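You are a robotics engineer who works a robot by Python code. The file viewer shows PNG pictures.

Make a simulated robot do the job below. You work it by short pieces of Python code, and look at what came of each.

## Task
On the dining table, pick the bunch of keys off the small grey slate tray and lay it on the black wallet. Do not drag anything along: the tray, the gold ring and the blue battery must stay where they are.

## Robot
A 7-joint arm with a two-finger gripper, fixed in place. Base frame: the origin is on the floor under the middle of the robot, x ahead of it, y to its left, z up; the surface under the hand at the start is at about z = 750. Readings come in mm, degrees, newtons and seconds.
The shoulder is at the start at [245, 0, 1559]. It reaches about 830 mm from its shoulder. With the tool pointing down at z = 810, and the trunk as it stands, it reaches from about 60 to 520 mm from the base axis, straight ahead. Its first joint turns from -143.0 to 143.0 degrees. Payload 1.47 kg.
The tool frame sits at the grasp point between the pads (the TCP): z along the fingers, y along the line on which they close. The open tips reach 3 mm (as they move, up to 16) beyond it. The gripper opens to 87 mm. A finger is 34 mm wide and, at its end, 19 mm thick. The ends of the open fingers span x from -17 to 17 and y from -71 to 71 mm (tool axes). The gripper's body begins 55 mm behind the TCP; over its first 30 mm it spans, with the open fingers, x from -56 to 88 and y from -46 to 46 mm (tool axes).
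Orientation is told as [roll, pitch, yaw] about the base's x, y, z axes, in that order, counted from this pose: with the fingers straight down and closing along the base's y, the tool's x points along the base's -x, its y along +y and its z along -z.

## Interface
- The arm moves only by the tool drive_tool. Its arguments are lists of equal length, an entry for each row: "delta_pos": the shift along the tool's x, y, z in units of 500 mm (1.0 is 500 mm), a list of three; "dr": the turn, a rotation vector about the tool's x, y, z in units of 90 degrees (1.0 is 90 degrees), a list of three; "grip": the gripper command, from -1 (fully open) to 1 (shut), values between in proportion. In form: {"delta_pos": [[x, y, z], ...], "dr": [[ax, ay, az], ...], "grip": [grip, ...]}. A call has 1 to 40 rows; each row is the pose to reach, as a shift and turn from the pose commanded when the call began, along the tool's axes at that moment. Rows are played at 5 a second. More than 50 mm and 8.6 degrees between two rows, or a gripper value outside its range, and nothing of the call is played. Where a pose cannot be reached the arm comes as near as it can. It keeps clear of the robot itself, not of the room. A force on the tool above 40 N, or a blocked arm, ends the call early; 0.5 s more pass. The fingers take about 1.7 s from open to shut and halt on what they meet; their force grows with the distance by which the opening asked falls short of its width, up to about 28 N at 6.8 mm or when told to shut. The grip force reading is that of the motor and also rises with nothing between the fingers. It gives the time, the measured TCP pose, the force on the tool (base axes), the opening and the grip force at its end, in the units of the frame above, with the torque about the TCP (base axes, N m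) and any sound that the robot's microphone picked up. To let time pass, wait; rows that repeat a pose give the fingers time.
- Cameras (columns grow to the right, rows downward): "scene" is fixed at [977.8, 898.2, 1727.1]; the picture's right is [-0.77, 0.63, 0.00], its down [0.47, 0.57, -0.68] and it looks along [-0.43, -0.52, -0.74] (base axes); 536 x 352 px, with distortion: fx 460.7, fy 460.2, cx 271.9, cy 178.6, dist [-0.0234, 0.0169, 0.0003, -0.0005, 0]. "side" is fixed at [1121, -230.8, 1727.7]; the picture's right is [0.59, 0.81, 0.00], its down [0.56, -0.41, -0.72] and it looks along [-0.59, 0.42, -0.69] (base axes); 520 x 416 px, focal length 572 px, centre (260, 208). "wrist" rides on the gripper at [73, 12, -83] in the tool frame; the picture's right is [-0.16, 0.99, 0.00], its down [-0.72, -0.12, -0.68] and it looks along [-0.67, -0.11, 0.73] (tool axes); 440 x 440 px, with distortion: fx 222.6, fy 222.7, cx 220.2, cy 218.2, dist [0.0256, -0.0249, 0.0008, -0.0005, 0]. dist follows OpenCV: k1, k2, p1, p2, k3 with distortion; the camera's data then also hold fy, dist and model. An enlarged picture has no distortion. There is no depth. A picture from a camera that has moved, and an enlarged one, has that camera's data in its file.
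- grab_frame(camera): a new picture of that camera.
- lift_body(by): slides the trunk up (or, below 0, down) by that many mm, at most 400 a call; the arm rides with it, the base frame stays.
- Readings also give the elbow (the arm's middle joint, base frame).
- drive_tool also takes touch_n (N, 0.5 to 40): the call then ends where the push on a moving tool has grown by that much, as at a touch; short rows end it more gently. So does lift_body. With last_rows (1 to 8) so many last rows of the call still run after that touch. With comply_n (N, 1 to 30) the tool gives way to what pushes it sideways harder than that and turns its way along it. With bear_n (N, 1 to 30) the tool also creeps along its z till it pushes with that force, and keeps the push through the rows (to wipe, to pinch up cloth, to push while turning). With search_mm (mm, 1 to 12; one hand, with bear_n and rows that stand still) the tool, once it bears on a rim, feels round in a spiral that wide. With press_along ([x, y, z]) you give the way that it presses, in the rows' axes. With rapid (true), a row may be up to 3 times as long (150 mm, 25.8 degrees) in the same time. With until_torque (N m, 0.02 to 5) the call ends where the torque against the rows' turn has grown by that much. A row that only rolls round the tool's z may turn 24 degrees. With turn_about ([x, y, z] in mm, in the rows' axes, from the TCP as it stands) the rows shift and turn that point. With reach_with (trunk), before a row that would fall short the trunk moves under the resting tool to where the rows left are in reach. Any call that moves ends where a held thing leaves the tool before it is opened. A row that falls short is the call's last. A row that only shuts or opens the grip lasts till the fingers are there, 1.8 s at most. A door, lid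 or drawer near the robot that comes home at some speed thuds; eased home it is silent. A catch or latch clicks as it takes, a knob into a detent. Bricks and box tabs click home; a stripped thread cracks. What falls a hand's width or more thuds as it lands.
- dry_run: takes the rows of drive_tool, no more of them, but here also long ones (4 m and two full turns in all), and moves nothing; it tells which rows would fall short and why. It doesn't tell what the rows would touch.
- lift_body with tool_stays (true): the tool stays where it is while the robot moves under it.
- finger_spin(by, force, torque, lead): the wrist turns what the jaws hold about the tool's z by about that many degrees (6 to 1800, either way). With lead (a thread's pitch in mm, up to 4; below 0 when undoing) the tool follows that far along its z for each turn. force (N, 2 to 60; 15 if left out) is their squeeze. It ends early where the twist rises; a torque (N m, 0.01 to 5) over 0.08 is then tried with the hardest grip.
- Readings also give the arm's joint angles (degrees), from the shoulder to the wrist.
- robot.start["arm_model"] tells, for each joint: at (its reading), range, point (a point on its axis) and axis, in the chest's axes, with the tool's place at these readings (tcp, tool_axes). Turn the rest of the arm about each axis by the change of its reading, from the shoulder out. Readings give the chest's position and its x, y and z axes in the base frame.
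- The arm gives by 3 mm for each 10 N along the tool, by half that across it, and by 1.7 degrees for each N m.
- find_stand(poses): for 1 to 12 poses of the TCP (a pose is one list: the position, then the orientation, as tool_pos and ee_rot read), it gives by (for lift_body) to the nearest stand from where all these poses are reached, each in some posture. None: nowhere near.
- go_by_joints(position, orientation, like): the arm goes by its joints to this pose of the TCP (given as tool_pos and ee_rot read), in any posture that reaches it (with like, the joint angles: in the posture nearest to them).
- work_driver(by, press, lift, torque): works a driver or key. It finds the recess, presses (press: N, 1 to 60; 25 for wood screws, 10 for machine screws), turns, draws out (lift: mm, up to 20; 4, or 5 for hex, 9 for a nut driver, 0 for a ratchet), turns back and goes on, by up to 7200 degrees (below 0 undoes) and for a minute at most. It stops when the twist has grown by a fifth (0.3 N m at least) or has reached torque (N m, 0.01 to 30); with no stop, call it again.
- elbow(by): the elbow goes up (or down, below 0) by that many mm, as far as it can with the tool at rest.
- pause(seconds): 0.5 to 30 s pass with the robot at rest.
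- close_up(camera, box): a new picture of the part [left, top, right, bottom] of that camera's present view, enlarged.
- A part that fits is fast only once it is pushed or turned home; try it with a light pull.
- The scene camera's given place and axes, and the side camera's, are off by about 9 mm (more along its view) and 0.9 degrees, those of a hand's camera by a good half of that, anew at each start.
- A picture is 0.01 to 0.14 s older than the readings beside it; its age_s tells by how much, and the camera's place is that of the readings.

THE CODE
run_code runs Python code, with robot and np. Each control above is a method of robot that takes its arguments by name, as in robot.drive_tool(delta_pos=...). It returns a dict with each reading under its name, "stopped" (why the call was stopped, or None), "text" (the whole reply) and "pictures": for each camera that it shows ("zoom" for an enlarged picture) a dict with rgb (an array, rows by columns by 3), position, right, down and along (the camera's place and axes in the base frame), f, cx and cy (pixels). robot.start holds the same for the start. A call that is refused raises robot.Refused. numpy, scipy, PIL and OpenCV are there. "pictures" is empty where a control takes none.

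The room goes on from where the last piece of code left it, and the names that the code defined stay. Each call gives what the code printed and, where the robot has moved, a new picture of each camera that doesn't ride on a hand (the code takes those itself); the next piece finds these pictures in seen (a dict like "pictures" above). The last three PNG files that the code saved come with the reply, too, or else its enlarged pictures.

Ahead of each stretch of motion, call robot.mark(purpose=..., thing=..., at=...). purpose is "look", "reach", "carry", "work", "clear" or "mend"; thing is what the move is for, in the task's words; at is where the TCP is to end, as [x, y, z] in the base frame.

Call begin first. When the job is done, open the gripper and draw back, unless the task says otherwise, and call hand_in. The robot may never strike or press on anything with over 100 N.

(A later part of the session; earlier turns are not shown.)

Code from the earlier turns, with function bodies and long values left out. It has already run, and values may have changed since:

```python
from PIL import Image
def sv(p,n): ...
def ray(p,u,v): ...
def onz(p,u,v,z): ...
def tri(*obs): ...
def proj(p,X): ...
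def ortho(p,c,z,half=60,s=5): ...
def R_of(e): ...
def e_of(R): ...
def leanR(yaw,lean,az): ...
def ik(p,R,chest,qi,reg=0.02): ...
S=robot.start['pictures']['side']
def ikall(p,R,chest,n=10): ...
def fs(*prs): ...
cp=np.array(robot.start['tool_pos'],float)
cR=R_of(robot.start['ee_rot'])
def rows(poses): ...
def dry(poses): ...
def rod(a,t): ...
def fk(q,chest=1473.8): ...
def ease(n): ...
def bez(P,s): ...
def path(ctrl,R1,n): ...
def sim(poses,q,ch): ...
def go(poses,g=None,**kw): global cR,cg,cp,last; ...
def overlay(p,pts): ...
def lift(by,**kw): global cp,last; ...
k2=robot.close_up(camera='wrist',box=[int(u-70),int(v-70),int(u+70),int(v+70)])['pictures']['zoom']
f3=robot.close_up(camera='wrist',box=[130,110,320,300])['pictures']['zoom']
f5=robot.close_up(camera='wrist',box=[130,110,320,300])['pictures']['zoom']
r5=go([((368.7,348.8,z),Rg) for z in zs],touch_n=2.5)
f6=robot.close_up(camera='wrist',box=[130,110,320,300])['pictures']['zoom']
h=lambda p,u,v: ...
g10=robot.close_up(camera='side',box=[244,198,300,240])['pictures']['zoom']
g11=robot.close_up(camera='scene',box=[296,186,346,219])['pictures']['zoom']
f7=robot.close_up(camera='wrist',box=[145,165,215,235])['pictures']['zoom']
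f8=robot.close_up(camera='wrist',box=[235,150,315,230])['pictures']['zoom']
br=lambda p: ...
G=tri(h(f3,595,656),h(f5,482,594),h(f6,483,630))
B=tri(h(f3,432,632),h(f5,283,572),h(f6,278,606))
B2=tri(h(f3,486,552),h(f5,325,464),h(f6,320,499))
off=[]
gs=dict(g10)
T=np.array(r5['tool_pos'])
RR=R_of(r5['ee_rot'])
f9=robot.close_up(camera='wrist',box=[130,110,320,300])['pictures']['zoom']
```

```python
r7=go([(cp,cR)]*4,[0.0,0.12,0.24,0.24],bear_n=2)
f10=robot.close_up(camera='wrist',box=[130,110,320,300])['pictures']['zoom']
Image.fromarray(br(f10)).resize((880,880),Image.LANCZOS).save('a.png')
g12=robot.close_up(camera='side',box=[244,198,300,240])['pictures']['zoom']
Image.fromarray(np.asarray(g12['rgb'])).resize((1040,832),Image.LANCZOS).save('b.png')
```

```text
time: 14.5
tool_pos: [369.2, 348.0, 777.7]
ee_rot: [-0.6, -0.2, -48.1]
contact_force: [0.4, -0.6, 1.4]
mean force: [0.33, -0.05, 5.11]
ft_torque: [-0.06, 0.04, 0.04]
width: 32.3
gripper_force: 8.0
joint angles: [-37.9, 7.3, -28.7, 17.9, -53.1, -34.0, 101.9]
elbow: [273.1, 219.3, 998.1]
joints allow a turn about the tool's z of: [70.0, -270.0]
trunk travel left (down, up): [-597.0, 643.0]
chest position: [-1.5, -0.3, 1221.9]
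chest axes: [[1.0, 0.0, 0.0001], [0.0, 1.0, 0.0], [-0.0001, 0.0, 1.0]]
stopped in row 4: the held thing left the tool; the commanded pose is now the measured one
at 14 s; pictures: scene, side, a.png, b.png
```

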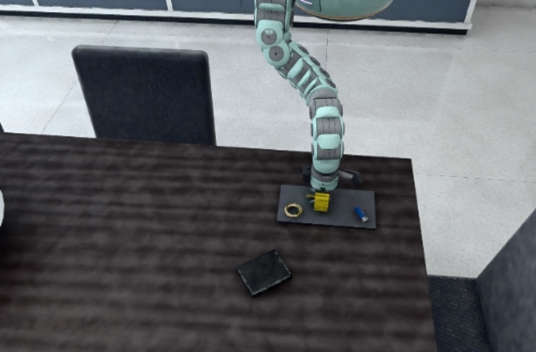

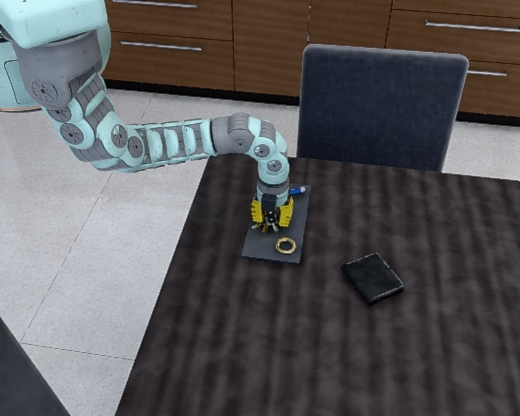

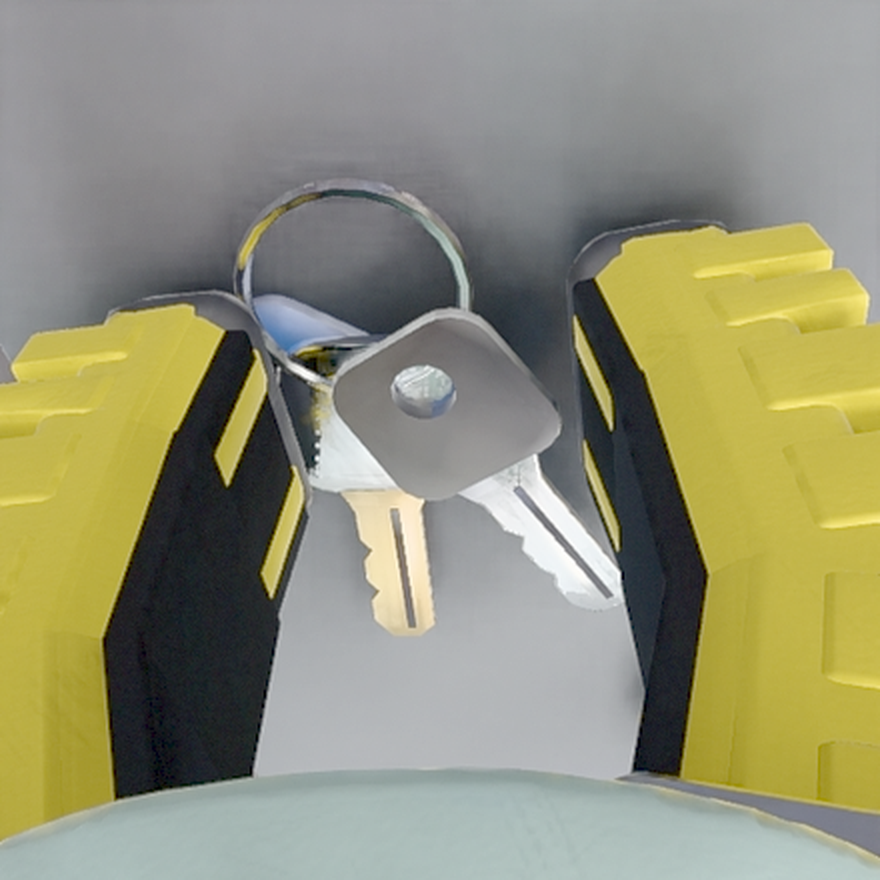

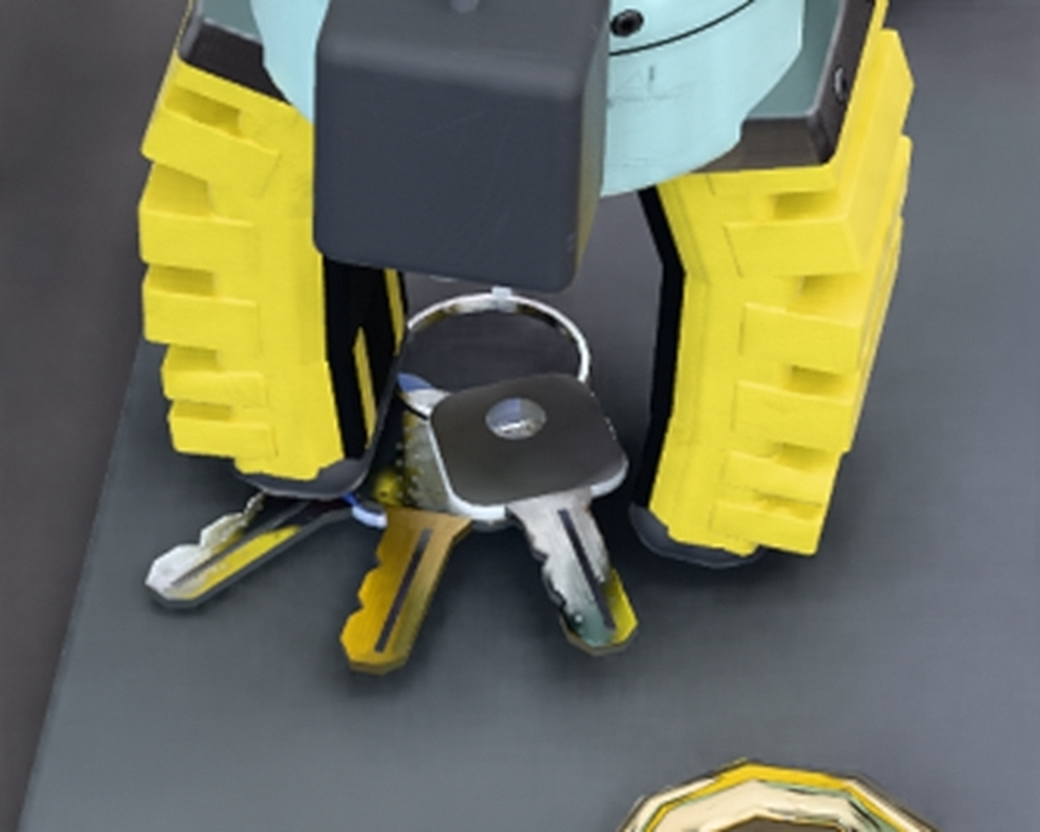

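```python
robot.mark(purpose='mend',thing='bunch of keys',at=[float(x) for x in cp])
r8=go([(cp,cR)]*3,[0.33,0.41,0.41])
f11=robot.close_up(camera='wrist',box=[130,110,320,300])['pictures']['zoom']
Image.fromarray(br(f11)).resize((880,880),Image.LANCZOS).save('a.png')
g13=robot.close_up(camera='side',box=[244,198,300,240])['pictures']['zoom']
Image.fromarray(np.asarray(g13['rgb'])).resize((1040,832),Image.LANCZOS).save('b.png')
```

```text
time: 15.8
tool_pos: [368.4, 348.7, 780.1]
ee_rot: [-0.5, -0.2, -47.9]
contact_force: [0.8, -0.7, 5.2]
mean force: [0.26, -0.69, 3.83]
ft_torque: [-0.12, 0.1, 0.02]
width: 28.6
gripper_force: 12.9
joint angles: [-38.2, 7.3, -28.8, 18.0, -53.3, -34.0, 101.6]
elbow: [270.7, 220.7, 1000.6]
joints allow a turn about the tool's z of: [70.0, -270.0]
trunk travel left (down, up): [-597.0, 643.0]
chest position: [-1.2, -0.2, 1222.0]
chest axes: [[1.0, 0.0, 0.0006], [0.0, 1.0, 0.0002], [-0.0006, -0.0002, 1.0]]
at 16 s; pictures: scene, side, a.png, b.png
```

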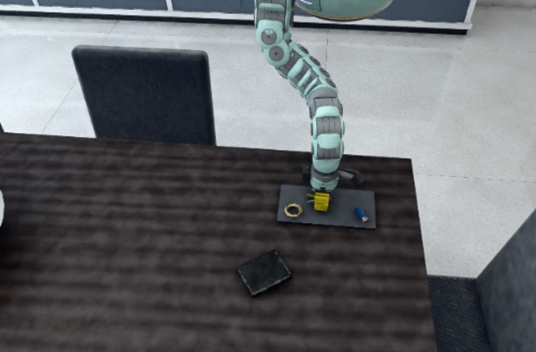

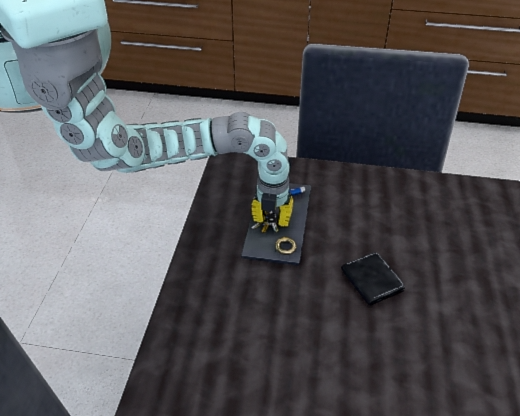

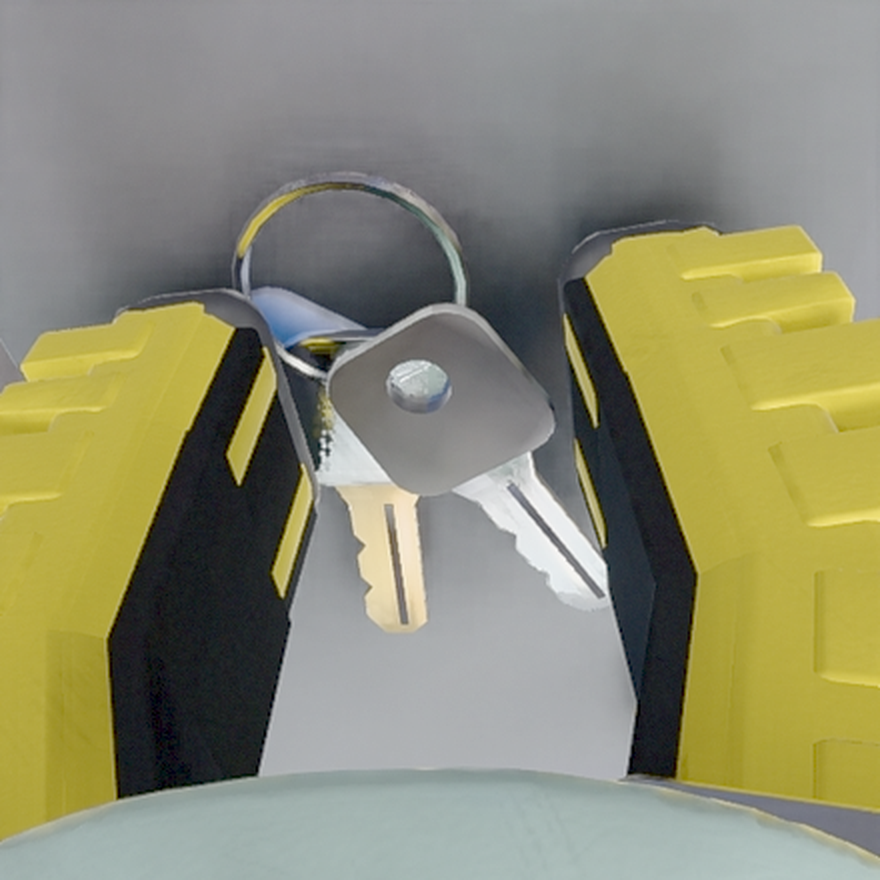

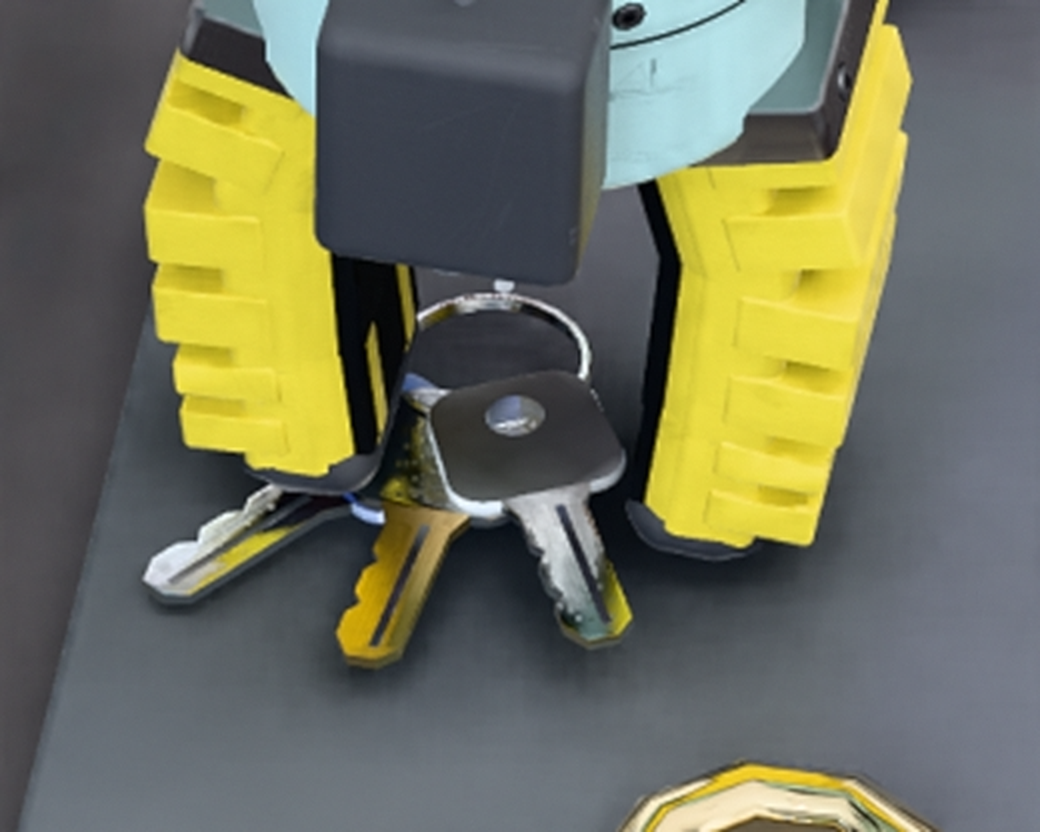

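```python
robot.mark(purpose='carry',thing='bunch of keys',at=[630,420,792])
r9=go([(cp+[0,0,z],cR) for z in (1.5,3.5,6,9,12,15)])
f12=robot.close_up(camera='wrist',box=[130,110,320,300])['pictures']['zoom']
Image.fromarray(br(f12)).resize((880,880),Image.LANCZOS).save('a.png')
g14=robot.close_up(camera='side',box=[244,198,300,240])['pictures']['zoom']
Image.fromarray(np.asarray(g14['rgb'])).resize((1040,832),Image.LANCZOS).save('b.png')
```

```text
time: 16.9
tool_pos: [367.8, 347.4, 787.6]
ee_rot: [-0.3, -0.1, -48.2]
contact_force: [0.6, 0.0, -1.0]
ft_torque: [-0.02, 0.0, 0.03]
width: 26.1
gripper_force: 4.9
joint angles: [-39.2, 7.3, -29.1, 18.7, -54.3, -34.6, 100.6]
elbow: [270.9, 217.1, 1005.7]
joints allow a turn about the tool's z of: [70.0, -280.0]
trunk travel left (down, up): [-597.0, 643.0]
chest position: [-1.6, -0.3, 1222.0]
chest axes: [[1.0, 0.0, 0.0], [0.0, 1.0, 0.0], [0.0, 0.0, 1.0]]
stopped in row 5: the held thing left the tool; the commanded pose is now the measured one
at 17 s; pictures: scene, side, a.png, b.png
```

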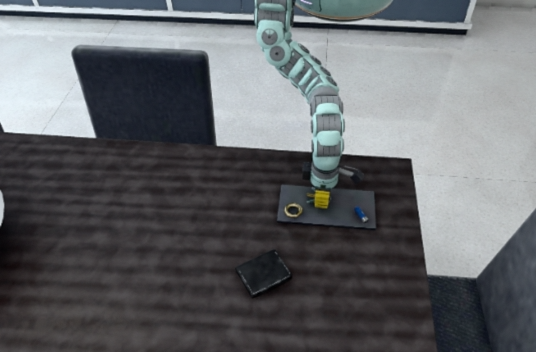

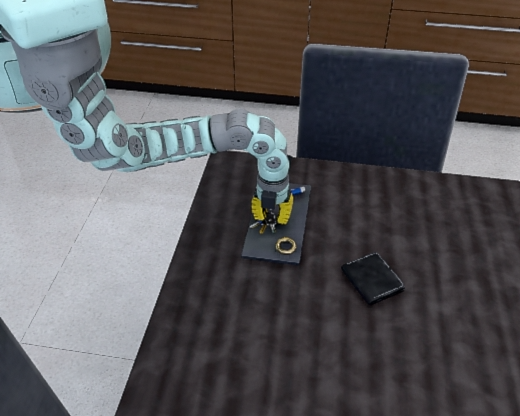

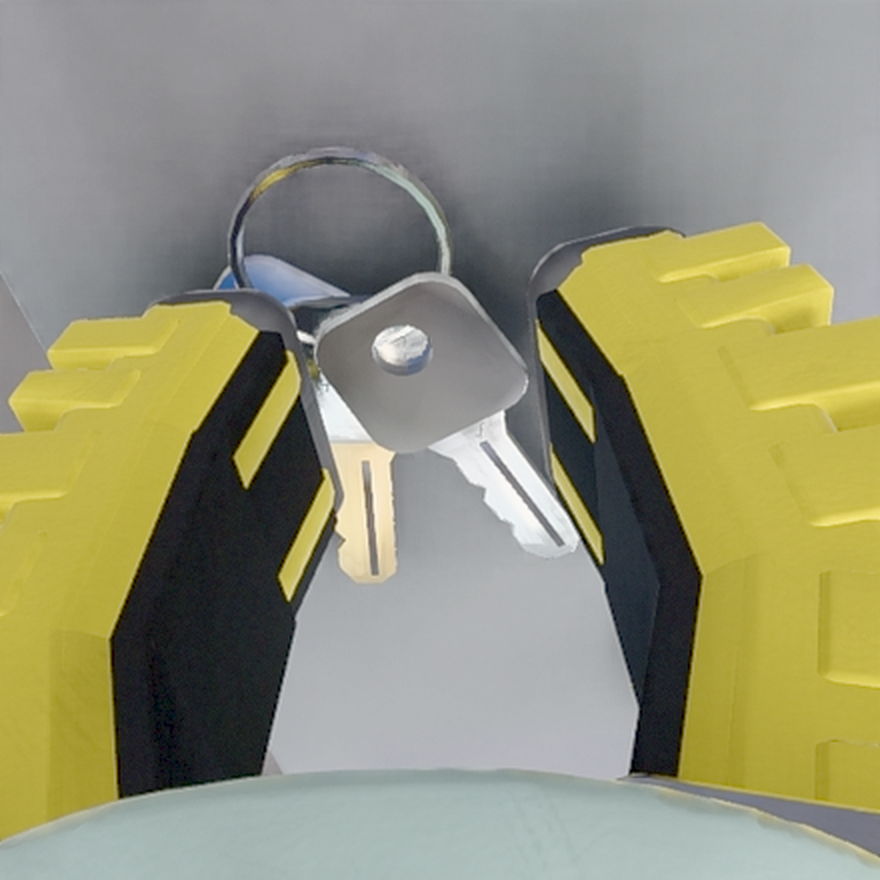

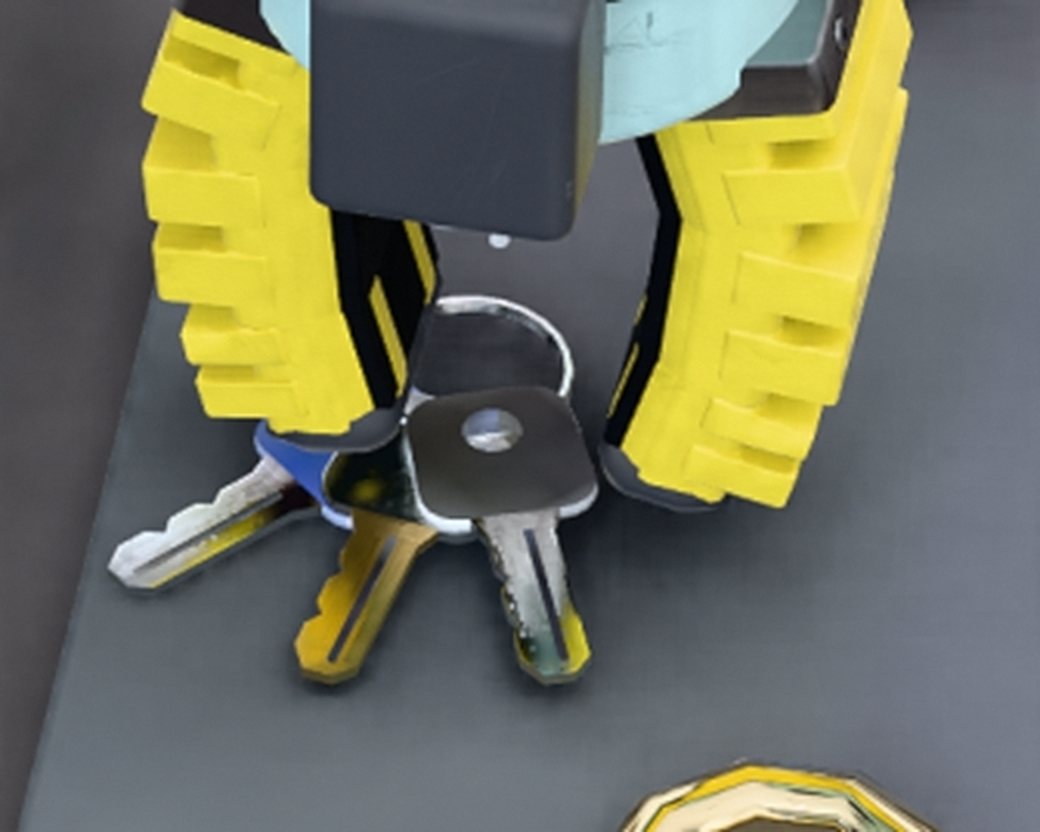

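```python
Image.fromarray(np.asarray(k2['rgb'])).resize((1320,1320),Image.LANCZOS).crop((380,300,1200,1130)).save('a.png')
f12b=dict(f12);f12b['rgb']=br(f12)
g14s=dict(g14);g14s['position']=gs['position']
Image.fromarray(np.hstack([ortho(f12b,(368,340),764,50,7),ortho(g14s,(368,340),764,50,7)])).save('b.png')
f6b=dict(f6);f6b['rgb']=br(f6)
Image.fromarray(np.hstack([ortho(f6b,(375,345),764,50,7),ortho(gs,(375,345),764,50,7)])).save('c.png')
```

```text
at 17 s; pictures: a.png, b.png, c.png
```

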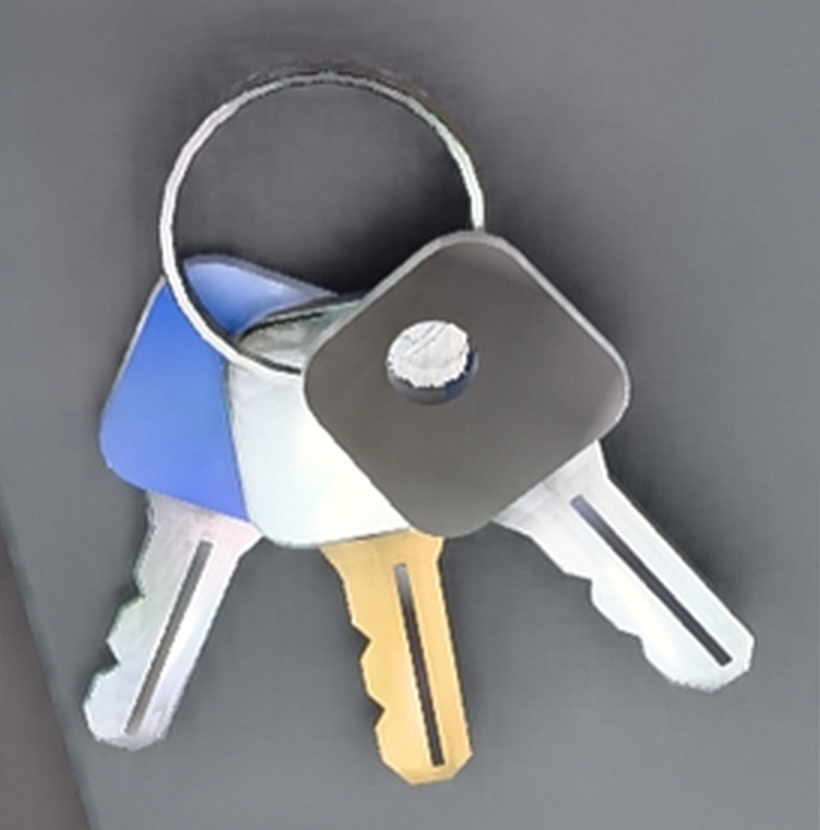

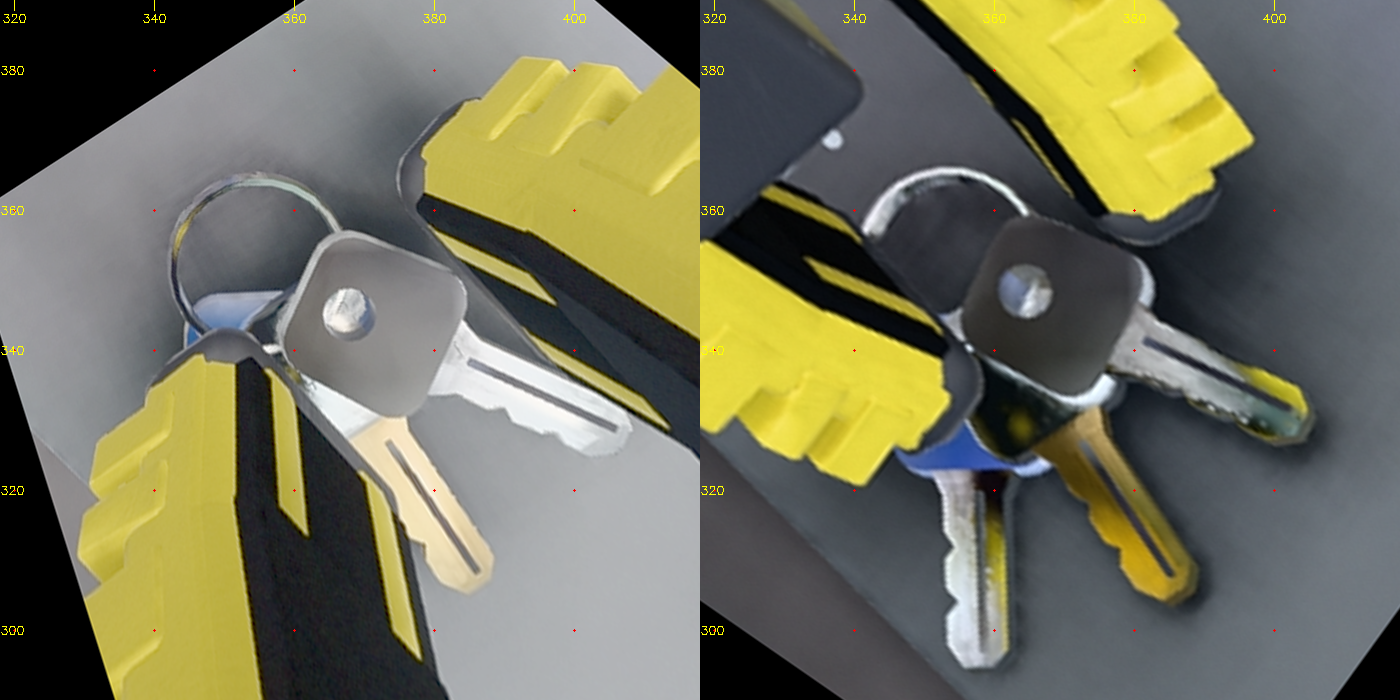

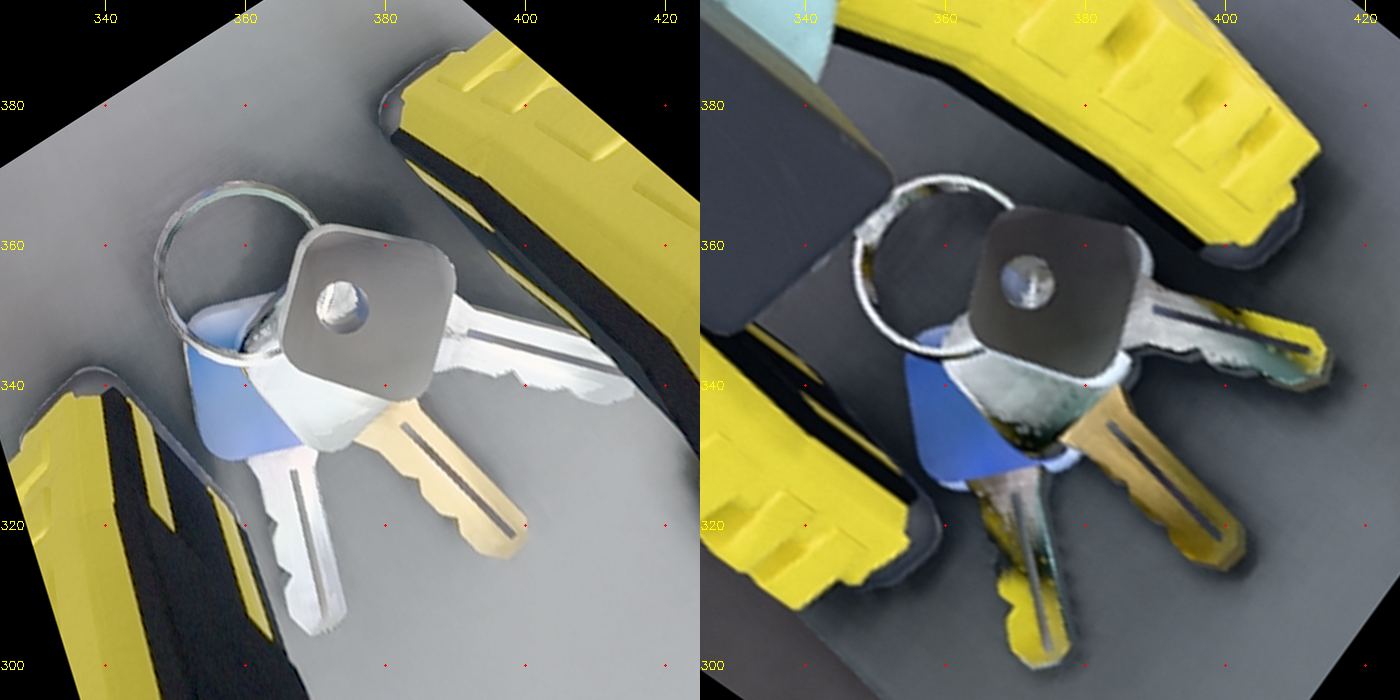

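```python
robot.mark(purpose='mend',thing='bunch of keys',at=[362.9,358.7,775])
Rg=leanR(-86,0,0)
P=path([(364,357,789),(362.9,358.7,784)],Rg,7)
print(dry(P))
r10=go(P,[0.3,0.17,0.03,-0.11,-0.11,-0.11,-0.11])
f13=robot.close_up(camera='wrist',box=[130,110,320,300])['pictures']['zoom'];f13['rgb']=br(f13)
T=np.array(r10['tool_pos']);RR=R_of(r10['ee_rot'])
pts=[T+RR@np.array([x,y,T[2]-765]) for x in (-16,0,16) for y in (-26,-21,0,21,26)]
Image.fromarray(overlay(f13,pts)).resize((880,880),Image.LANCZOS).save('a.png')
g15=robot.close_up(camera='side',box=[240,194,300,240])['pictures']['zoom'];g15['position']=gs['position']
Image.fromarray(np.hstack([ortho(f13,(368,345),764,50,7),ortho(g15,(368,345),764,50,7)])).save('b.png')
```

```text
every row is in reach
time: 18.6
tool_pos: [363.8, 359.4, 784.1]
ee_rot: [0.1, 0.0, -86.2]
contact_force: [0.8, 0.3, -0.4]
ft_torque: [-0.03, -0.01, 0.02]
width: 49.9
gripper_force: 4.3
joint angles: [-38.3, 8.0, -28.9, 17.2, -52.3, -33.9, 142.7]
elbow: [272.1, 222.6, 1003.9]
joints allow a turn about the tool's z of: [30.0, -310.0]
trunk travel left (down, up): [-597.0, 643.0]
chest position: [-1.6, -0.3, 1222.0]
chest axes: [[1.0, 0.0, 0.0], [0.0, 1.0, 0.0], [0.0, 0.0, 1.0]]
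at 19 s; pictures: scene, side, a.png, b.png
```

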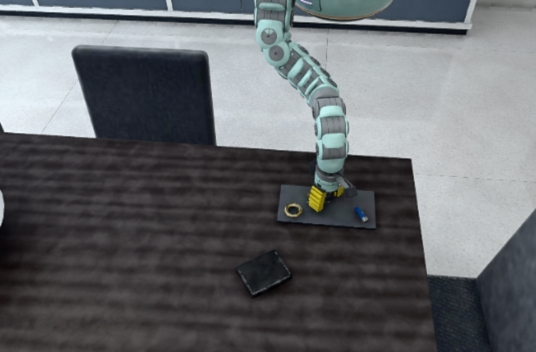

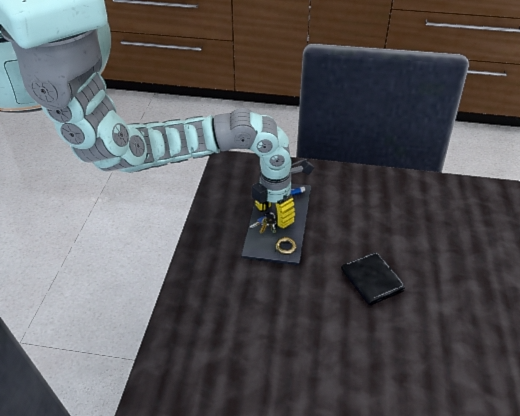

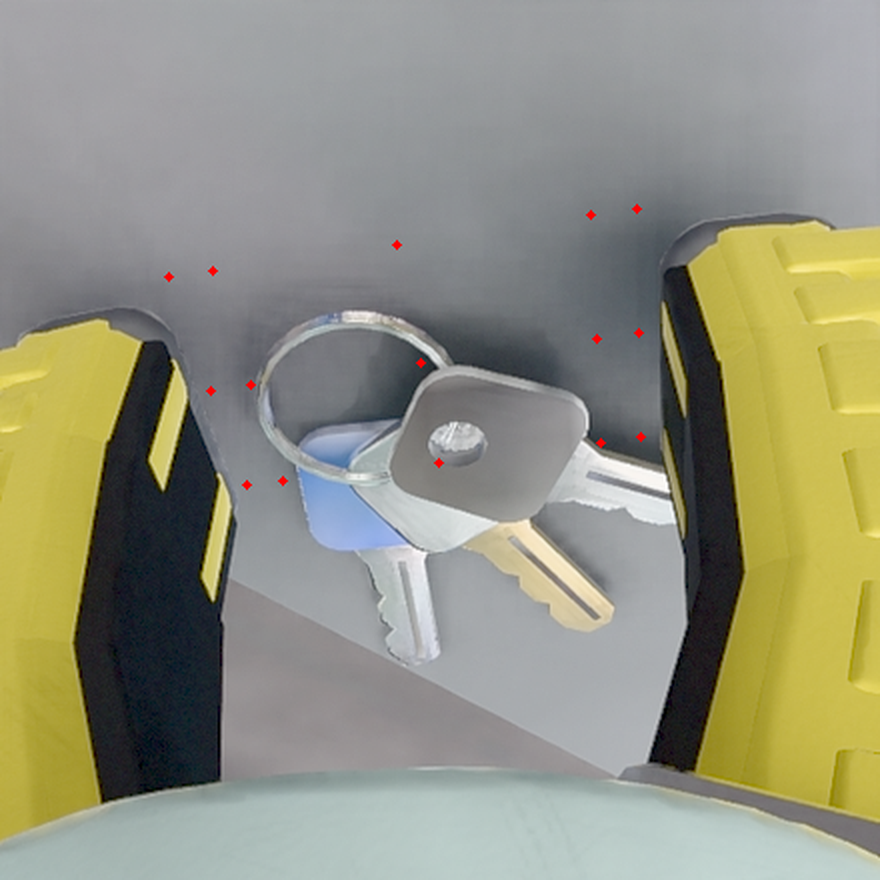

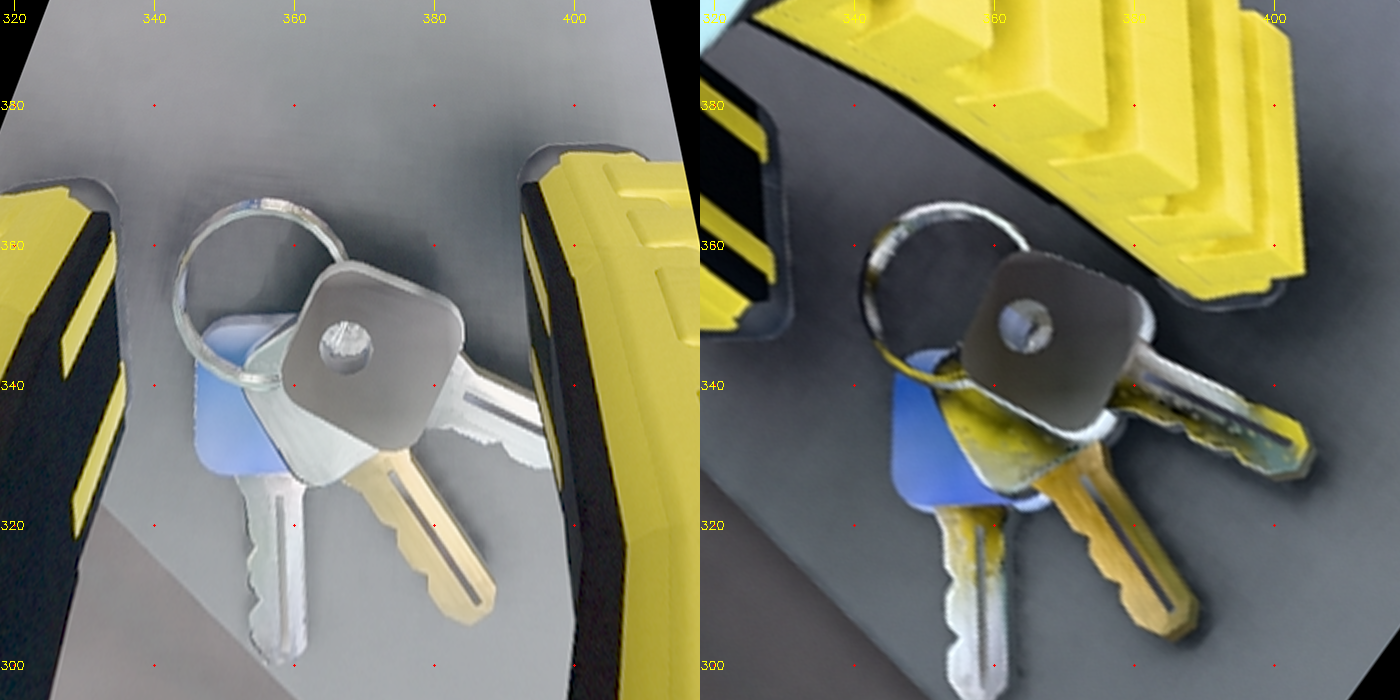

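```python
zs=[781.5,779,777,776]+list(np.arange(775.3,772,-0.6))
r11=go([((362.4,357.2,z),Rg) for z in zs],touch_n=2.5)
f14=robot.close_up(camera='wrist',box=[130,110,320,300])['pictures']['zoom'];f14['rgb']=br(f14)
Image.fromarray(f14['rgb']).resize((880,880),Image.LANCZOS).save('a.png')
def look2():
    f=robot.close_up(camera='wrist',box=[130,110,320,300])['pictures']['zoom'];f['rgb']=br(f)
    Image.fromarray(f['rgb']).resize((880,880),Image.LANCZOS).save('b.png')
    u,v=proj(S,np.array(last['tool_pos'])+[-10,6,-10])
    g=robot.close_up(camera='side',box=[int(u-32),int(v-26),int(u+32),int(v+26)])['pictures']['zoom']
    Image.fromarray(np.asarray(g['rgb'])).resize((1040,832),Image.LANCZOS).save('c.png')
    return f,g
if r11['tool_pos'][2]<776.6:
    r12=go([(cp+[0,0,dz],cR) for dz in (0,0,0.3,0.6,0.6,0.6)],[0.02,0.02,0.16,0.16,0.16,0.16])
f15,g16=look2()
```

```text
time: 20.8
tool_pos: [362.6, 357.3, 775.8]
ee_rot: [0.0, -0.1, -86.1]
contact_force: [0.7, -0.1, 0.9]
ft_torque: [-0.01, 0.02, -0.03]
width: 48.9
gripper_force: 4.0
joint angles: [-37.6, 7.9, -28.5, 16.7, -51.4, -33.3, 143.1]
elbow: [275.2, 223.0, 1001.1]
joints allow a turn about the tool's z of: [20.0, -310.0]
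trunk travel left (down, up): [-597.0, 643.0]
chest position: [-1.6, -0.3, 1222.0]
chest axes: [[1.0, 0.0, 0.0], [0.0, 1.0, 0.0], [0.0, 0.0, 1.0]]
stopped in row 8: the force on the tool changed by as much as was asked; the commanded pose now lies on the row's line, as far along as the tool got
time: 21.4
tool_pos: [362.7, 357.3, 776.0]
ee_rot: [0.0, -0.1, -86.1]
contact_force: [-0.5, 0.0, 1.5]
ft_torque: [0.01, -0.01, -0.01]
width: 44.5
gripper_force: 4.9
joint angles: [-37.6, 7.9, -28.5, 16.8, -51.4, -33.4, 143.1]
elbow: [273.8, 224.3, 997.3]
joints allow a turn about the tool's z of: [20.0, -310.0]
trunk travel left (down, up): [-597.0, 643.0]
chest position: [-1.5, -0.3, 1222.0]
chest axes: [[1.0, 0.0, 0.0001], [0.0, 1.0, 0.0], [-0.0001, 0.0, 1.0]]
stopped in row 1: the held thing left the tool; the commanded pose is now the measured one
at 21 s; pictures: scene, side, a.png, b.png, c.png
```

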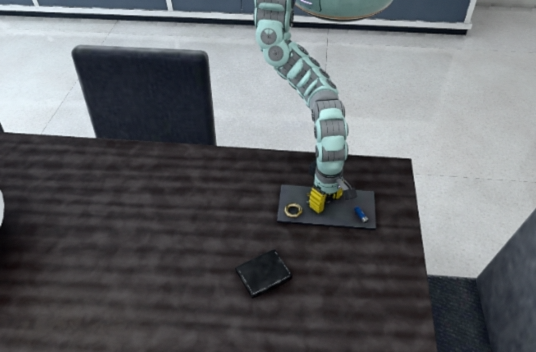

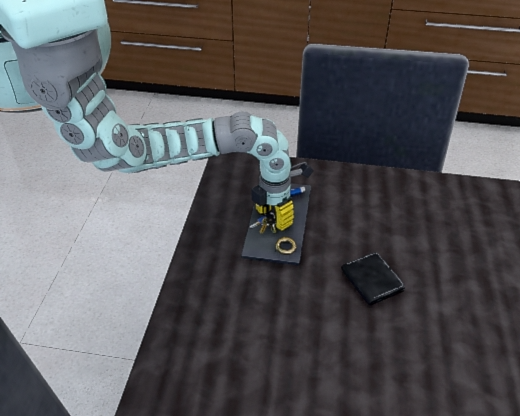

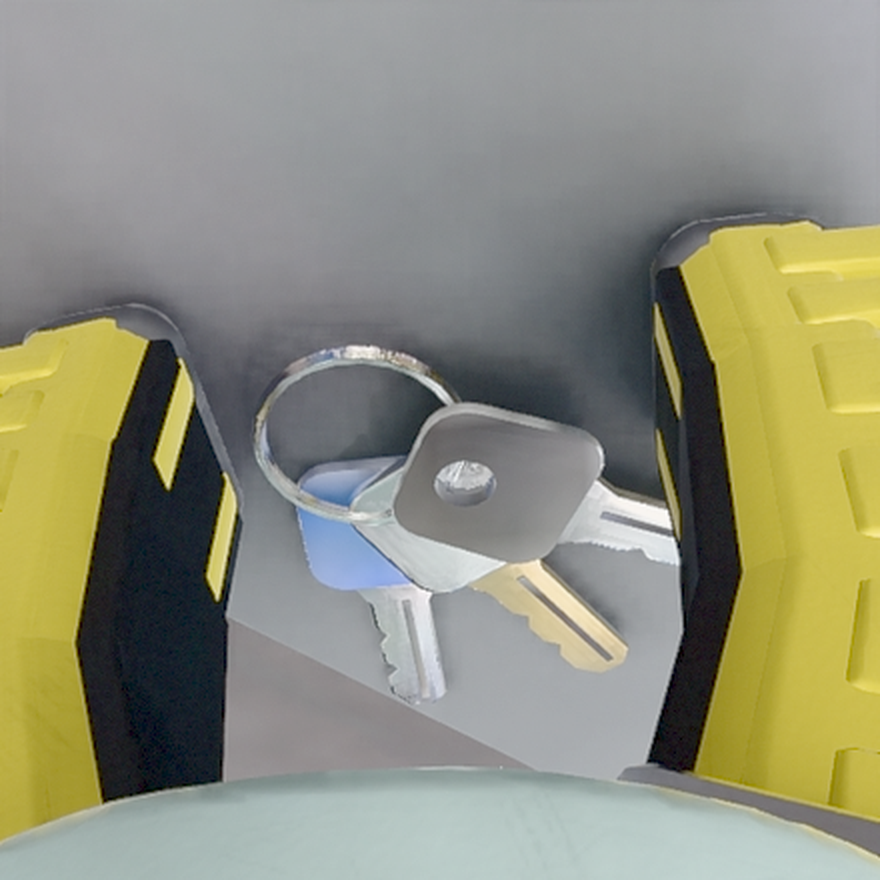

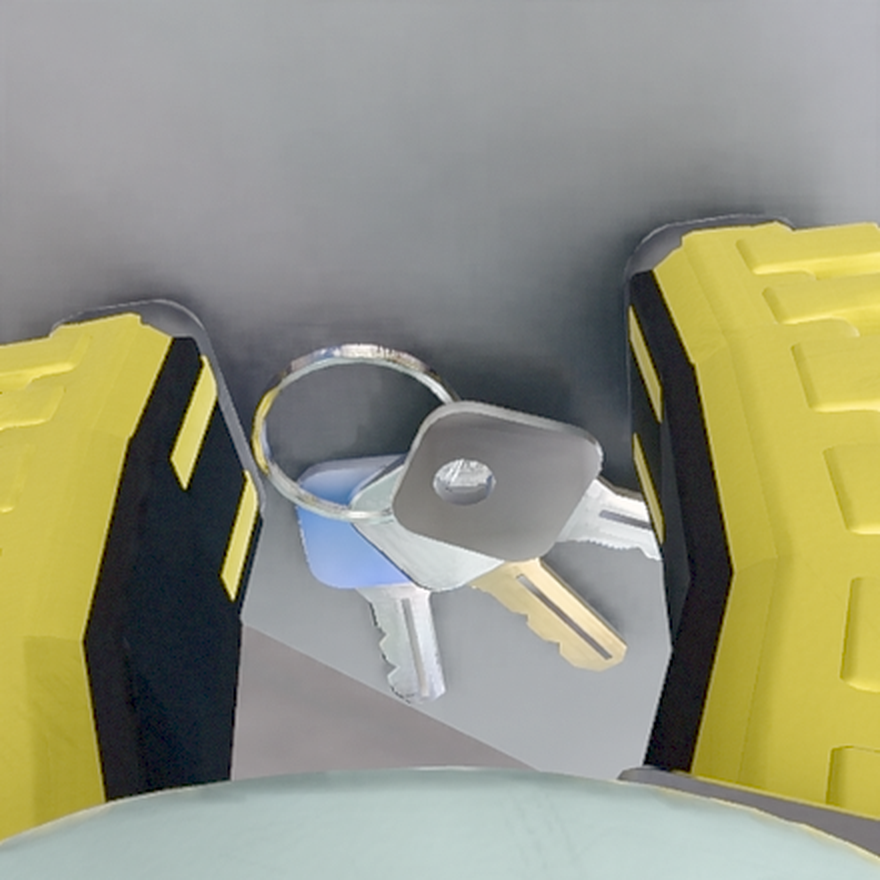

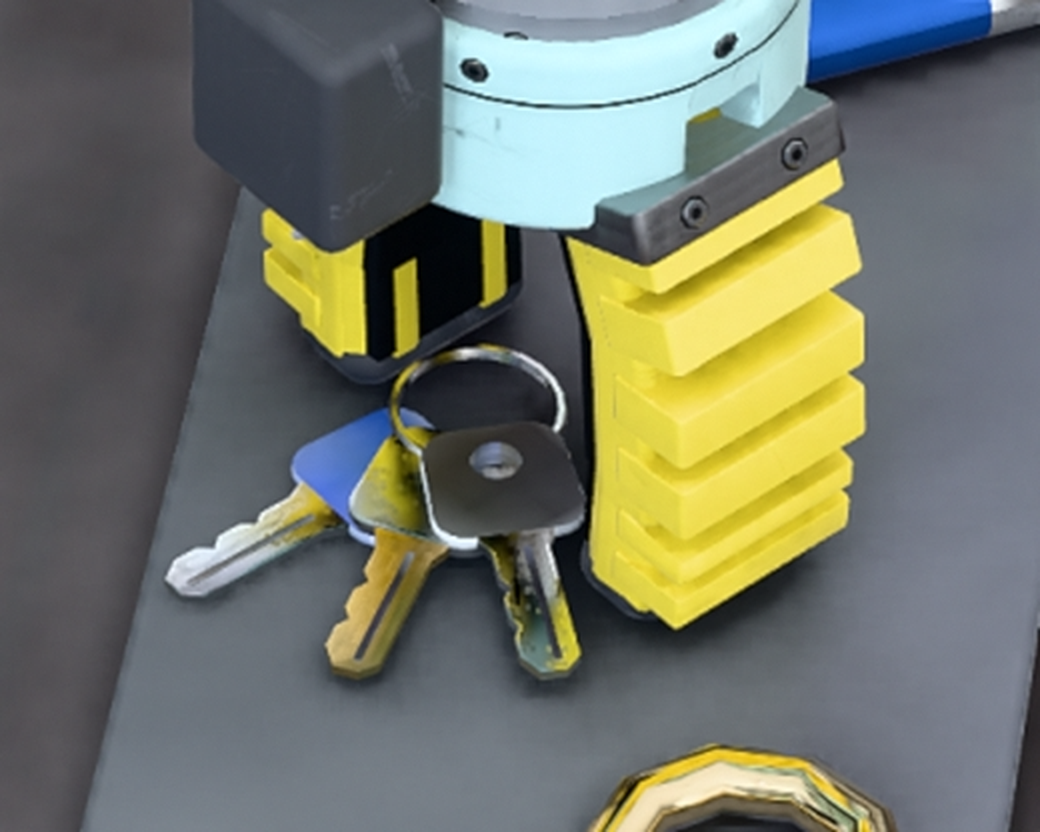

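```python
r13=go([(cp,cR)]*2,[0.17,0.17])
f16,g17=look2()
```

```text
time: 22.6
tool_pos: [362.4, 358.6, 776.0]
ee_rot: [0.0, -0.1, -86.1]
contact_force: [0.7, 1.1, 0.3]
mean force: [-0.24, -0.13, 1.66]
ft_torque: [0.0, 0.0, 0.03]
width: 38.7
gripper_force: 11.9
joint angles: [-37.6, 7.9, -28.6, 16.7, -51.4, -33.4, 143.1]
elbow: [272.6, 219.9, 999.6]
joints allow a turn about the tool's z of: [20.0, -310.0]
trunk travel left (down, up): [-597.0, 643.0]
chest position: [-1.6, -0.2, 1222.0]
chest axes: [[1.0, 0.0, 0.0], [0.0, 1.0, 0.0001], [0.0, -0.0001, 1.0]]
at 23 s; pictures: scene, side, b.png, c.png
```

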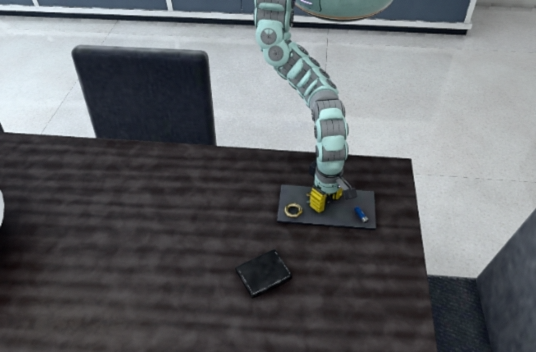

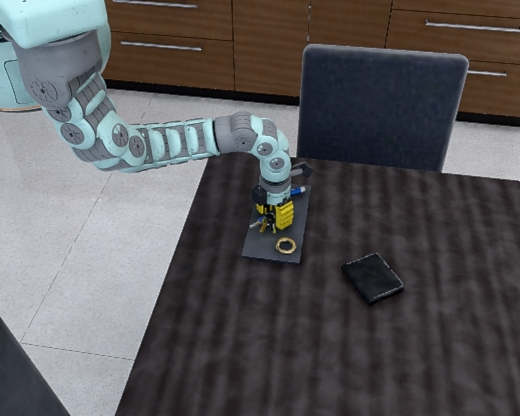

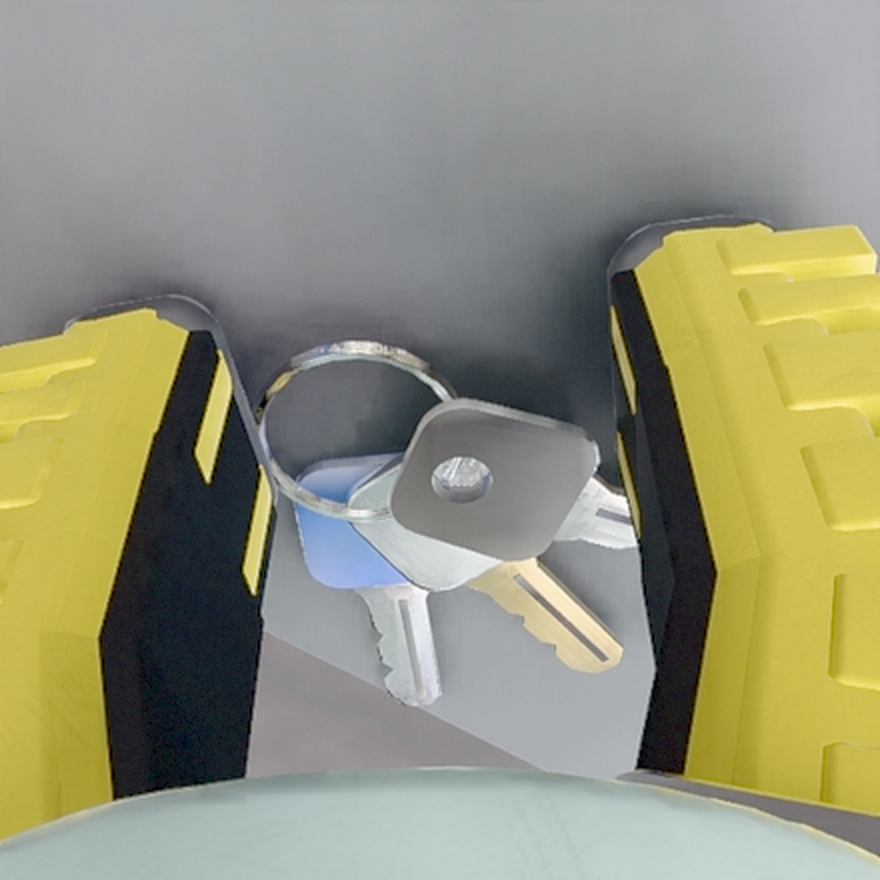

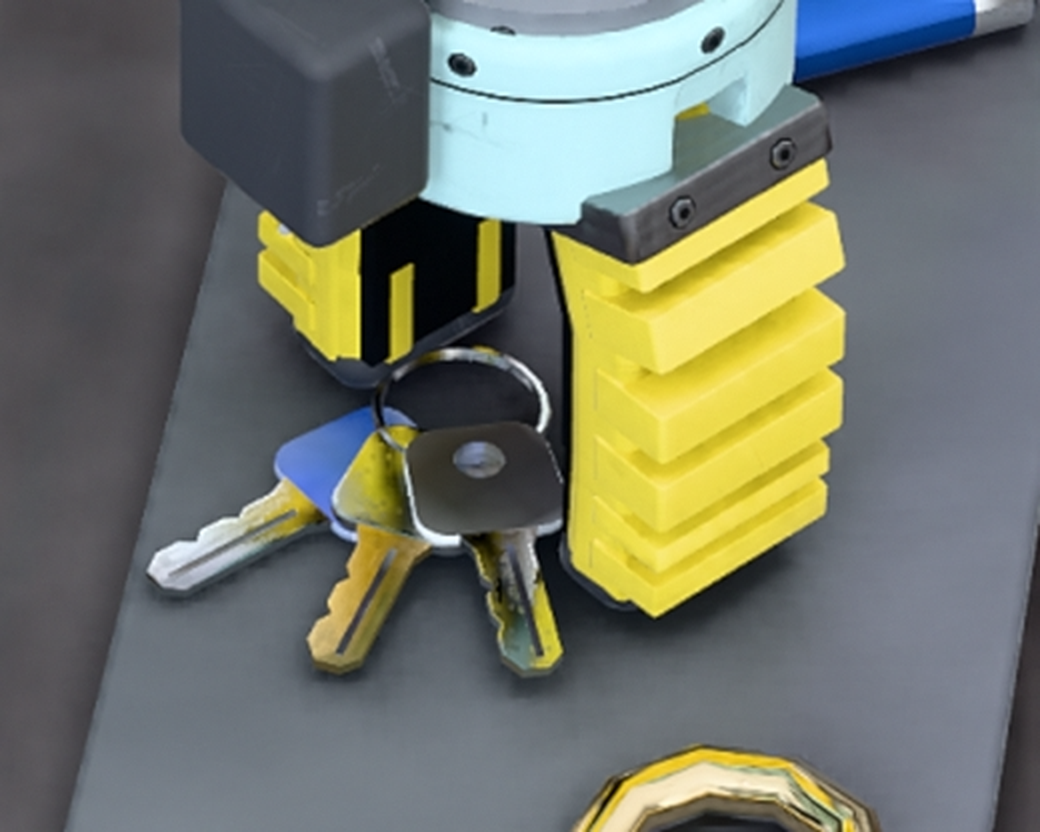

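```python
robot.mark(purpose='carry',thing='bunch of keys',at=[625,415,792])
r14=go([(cp+[0,0,z],cR) for z in (2,5,9,14,19,23)])
f17,g18=look2()
```

```text
time: 23.3
tool_pos: [363.4, 358.2, 780.2]
ee_rot: [0.0, -0.1, -86.1]
contact_force: [-0.9, 0.4, -0.4]
ft_torque: [-0.02, -0.03, 0.02]
width: 28.0
gripper_force: 5.1
joint angles: [-38.2, 7.9, -28.8, 17.2, -52.1, -33.8, 142.5]
elbow: [271.9, 222.4, 1005.5]
joints allow a turn about the tool's z of: [30.0, -310.0]
trunk travel left (down, up): [-597.0, 643.0]
chest position: [-1.6, -0.3, 1222.0]
chest axes: [[1.0, 0.0, 0.0], [0.0, 1.0, 0.0], [0.0, 0.0, 1.0]]
stopped in row 3: the held thing left the tool; the commanded pose is now the measured one
at 23 s; pictures: scene, side, b.png, c.png
```

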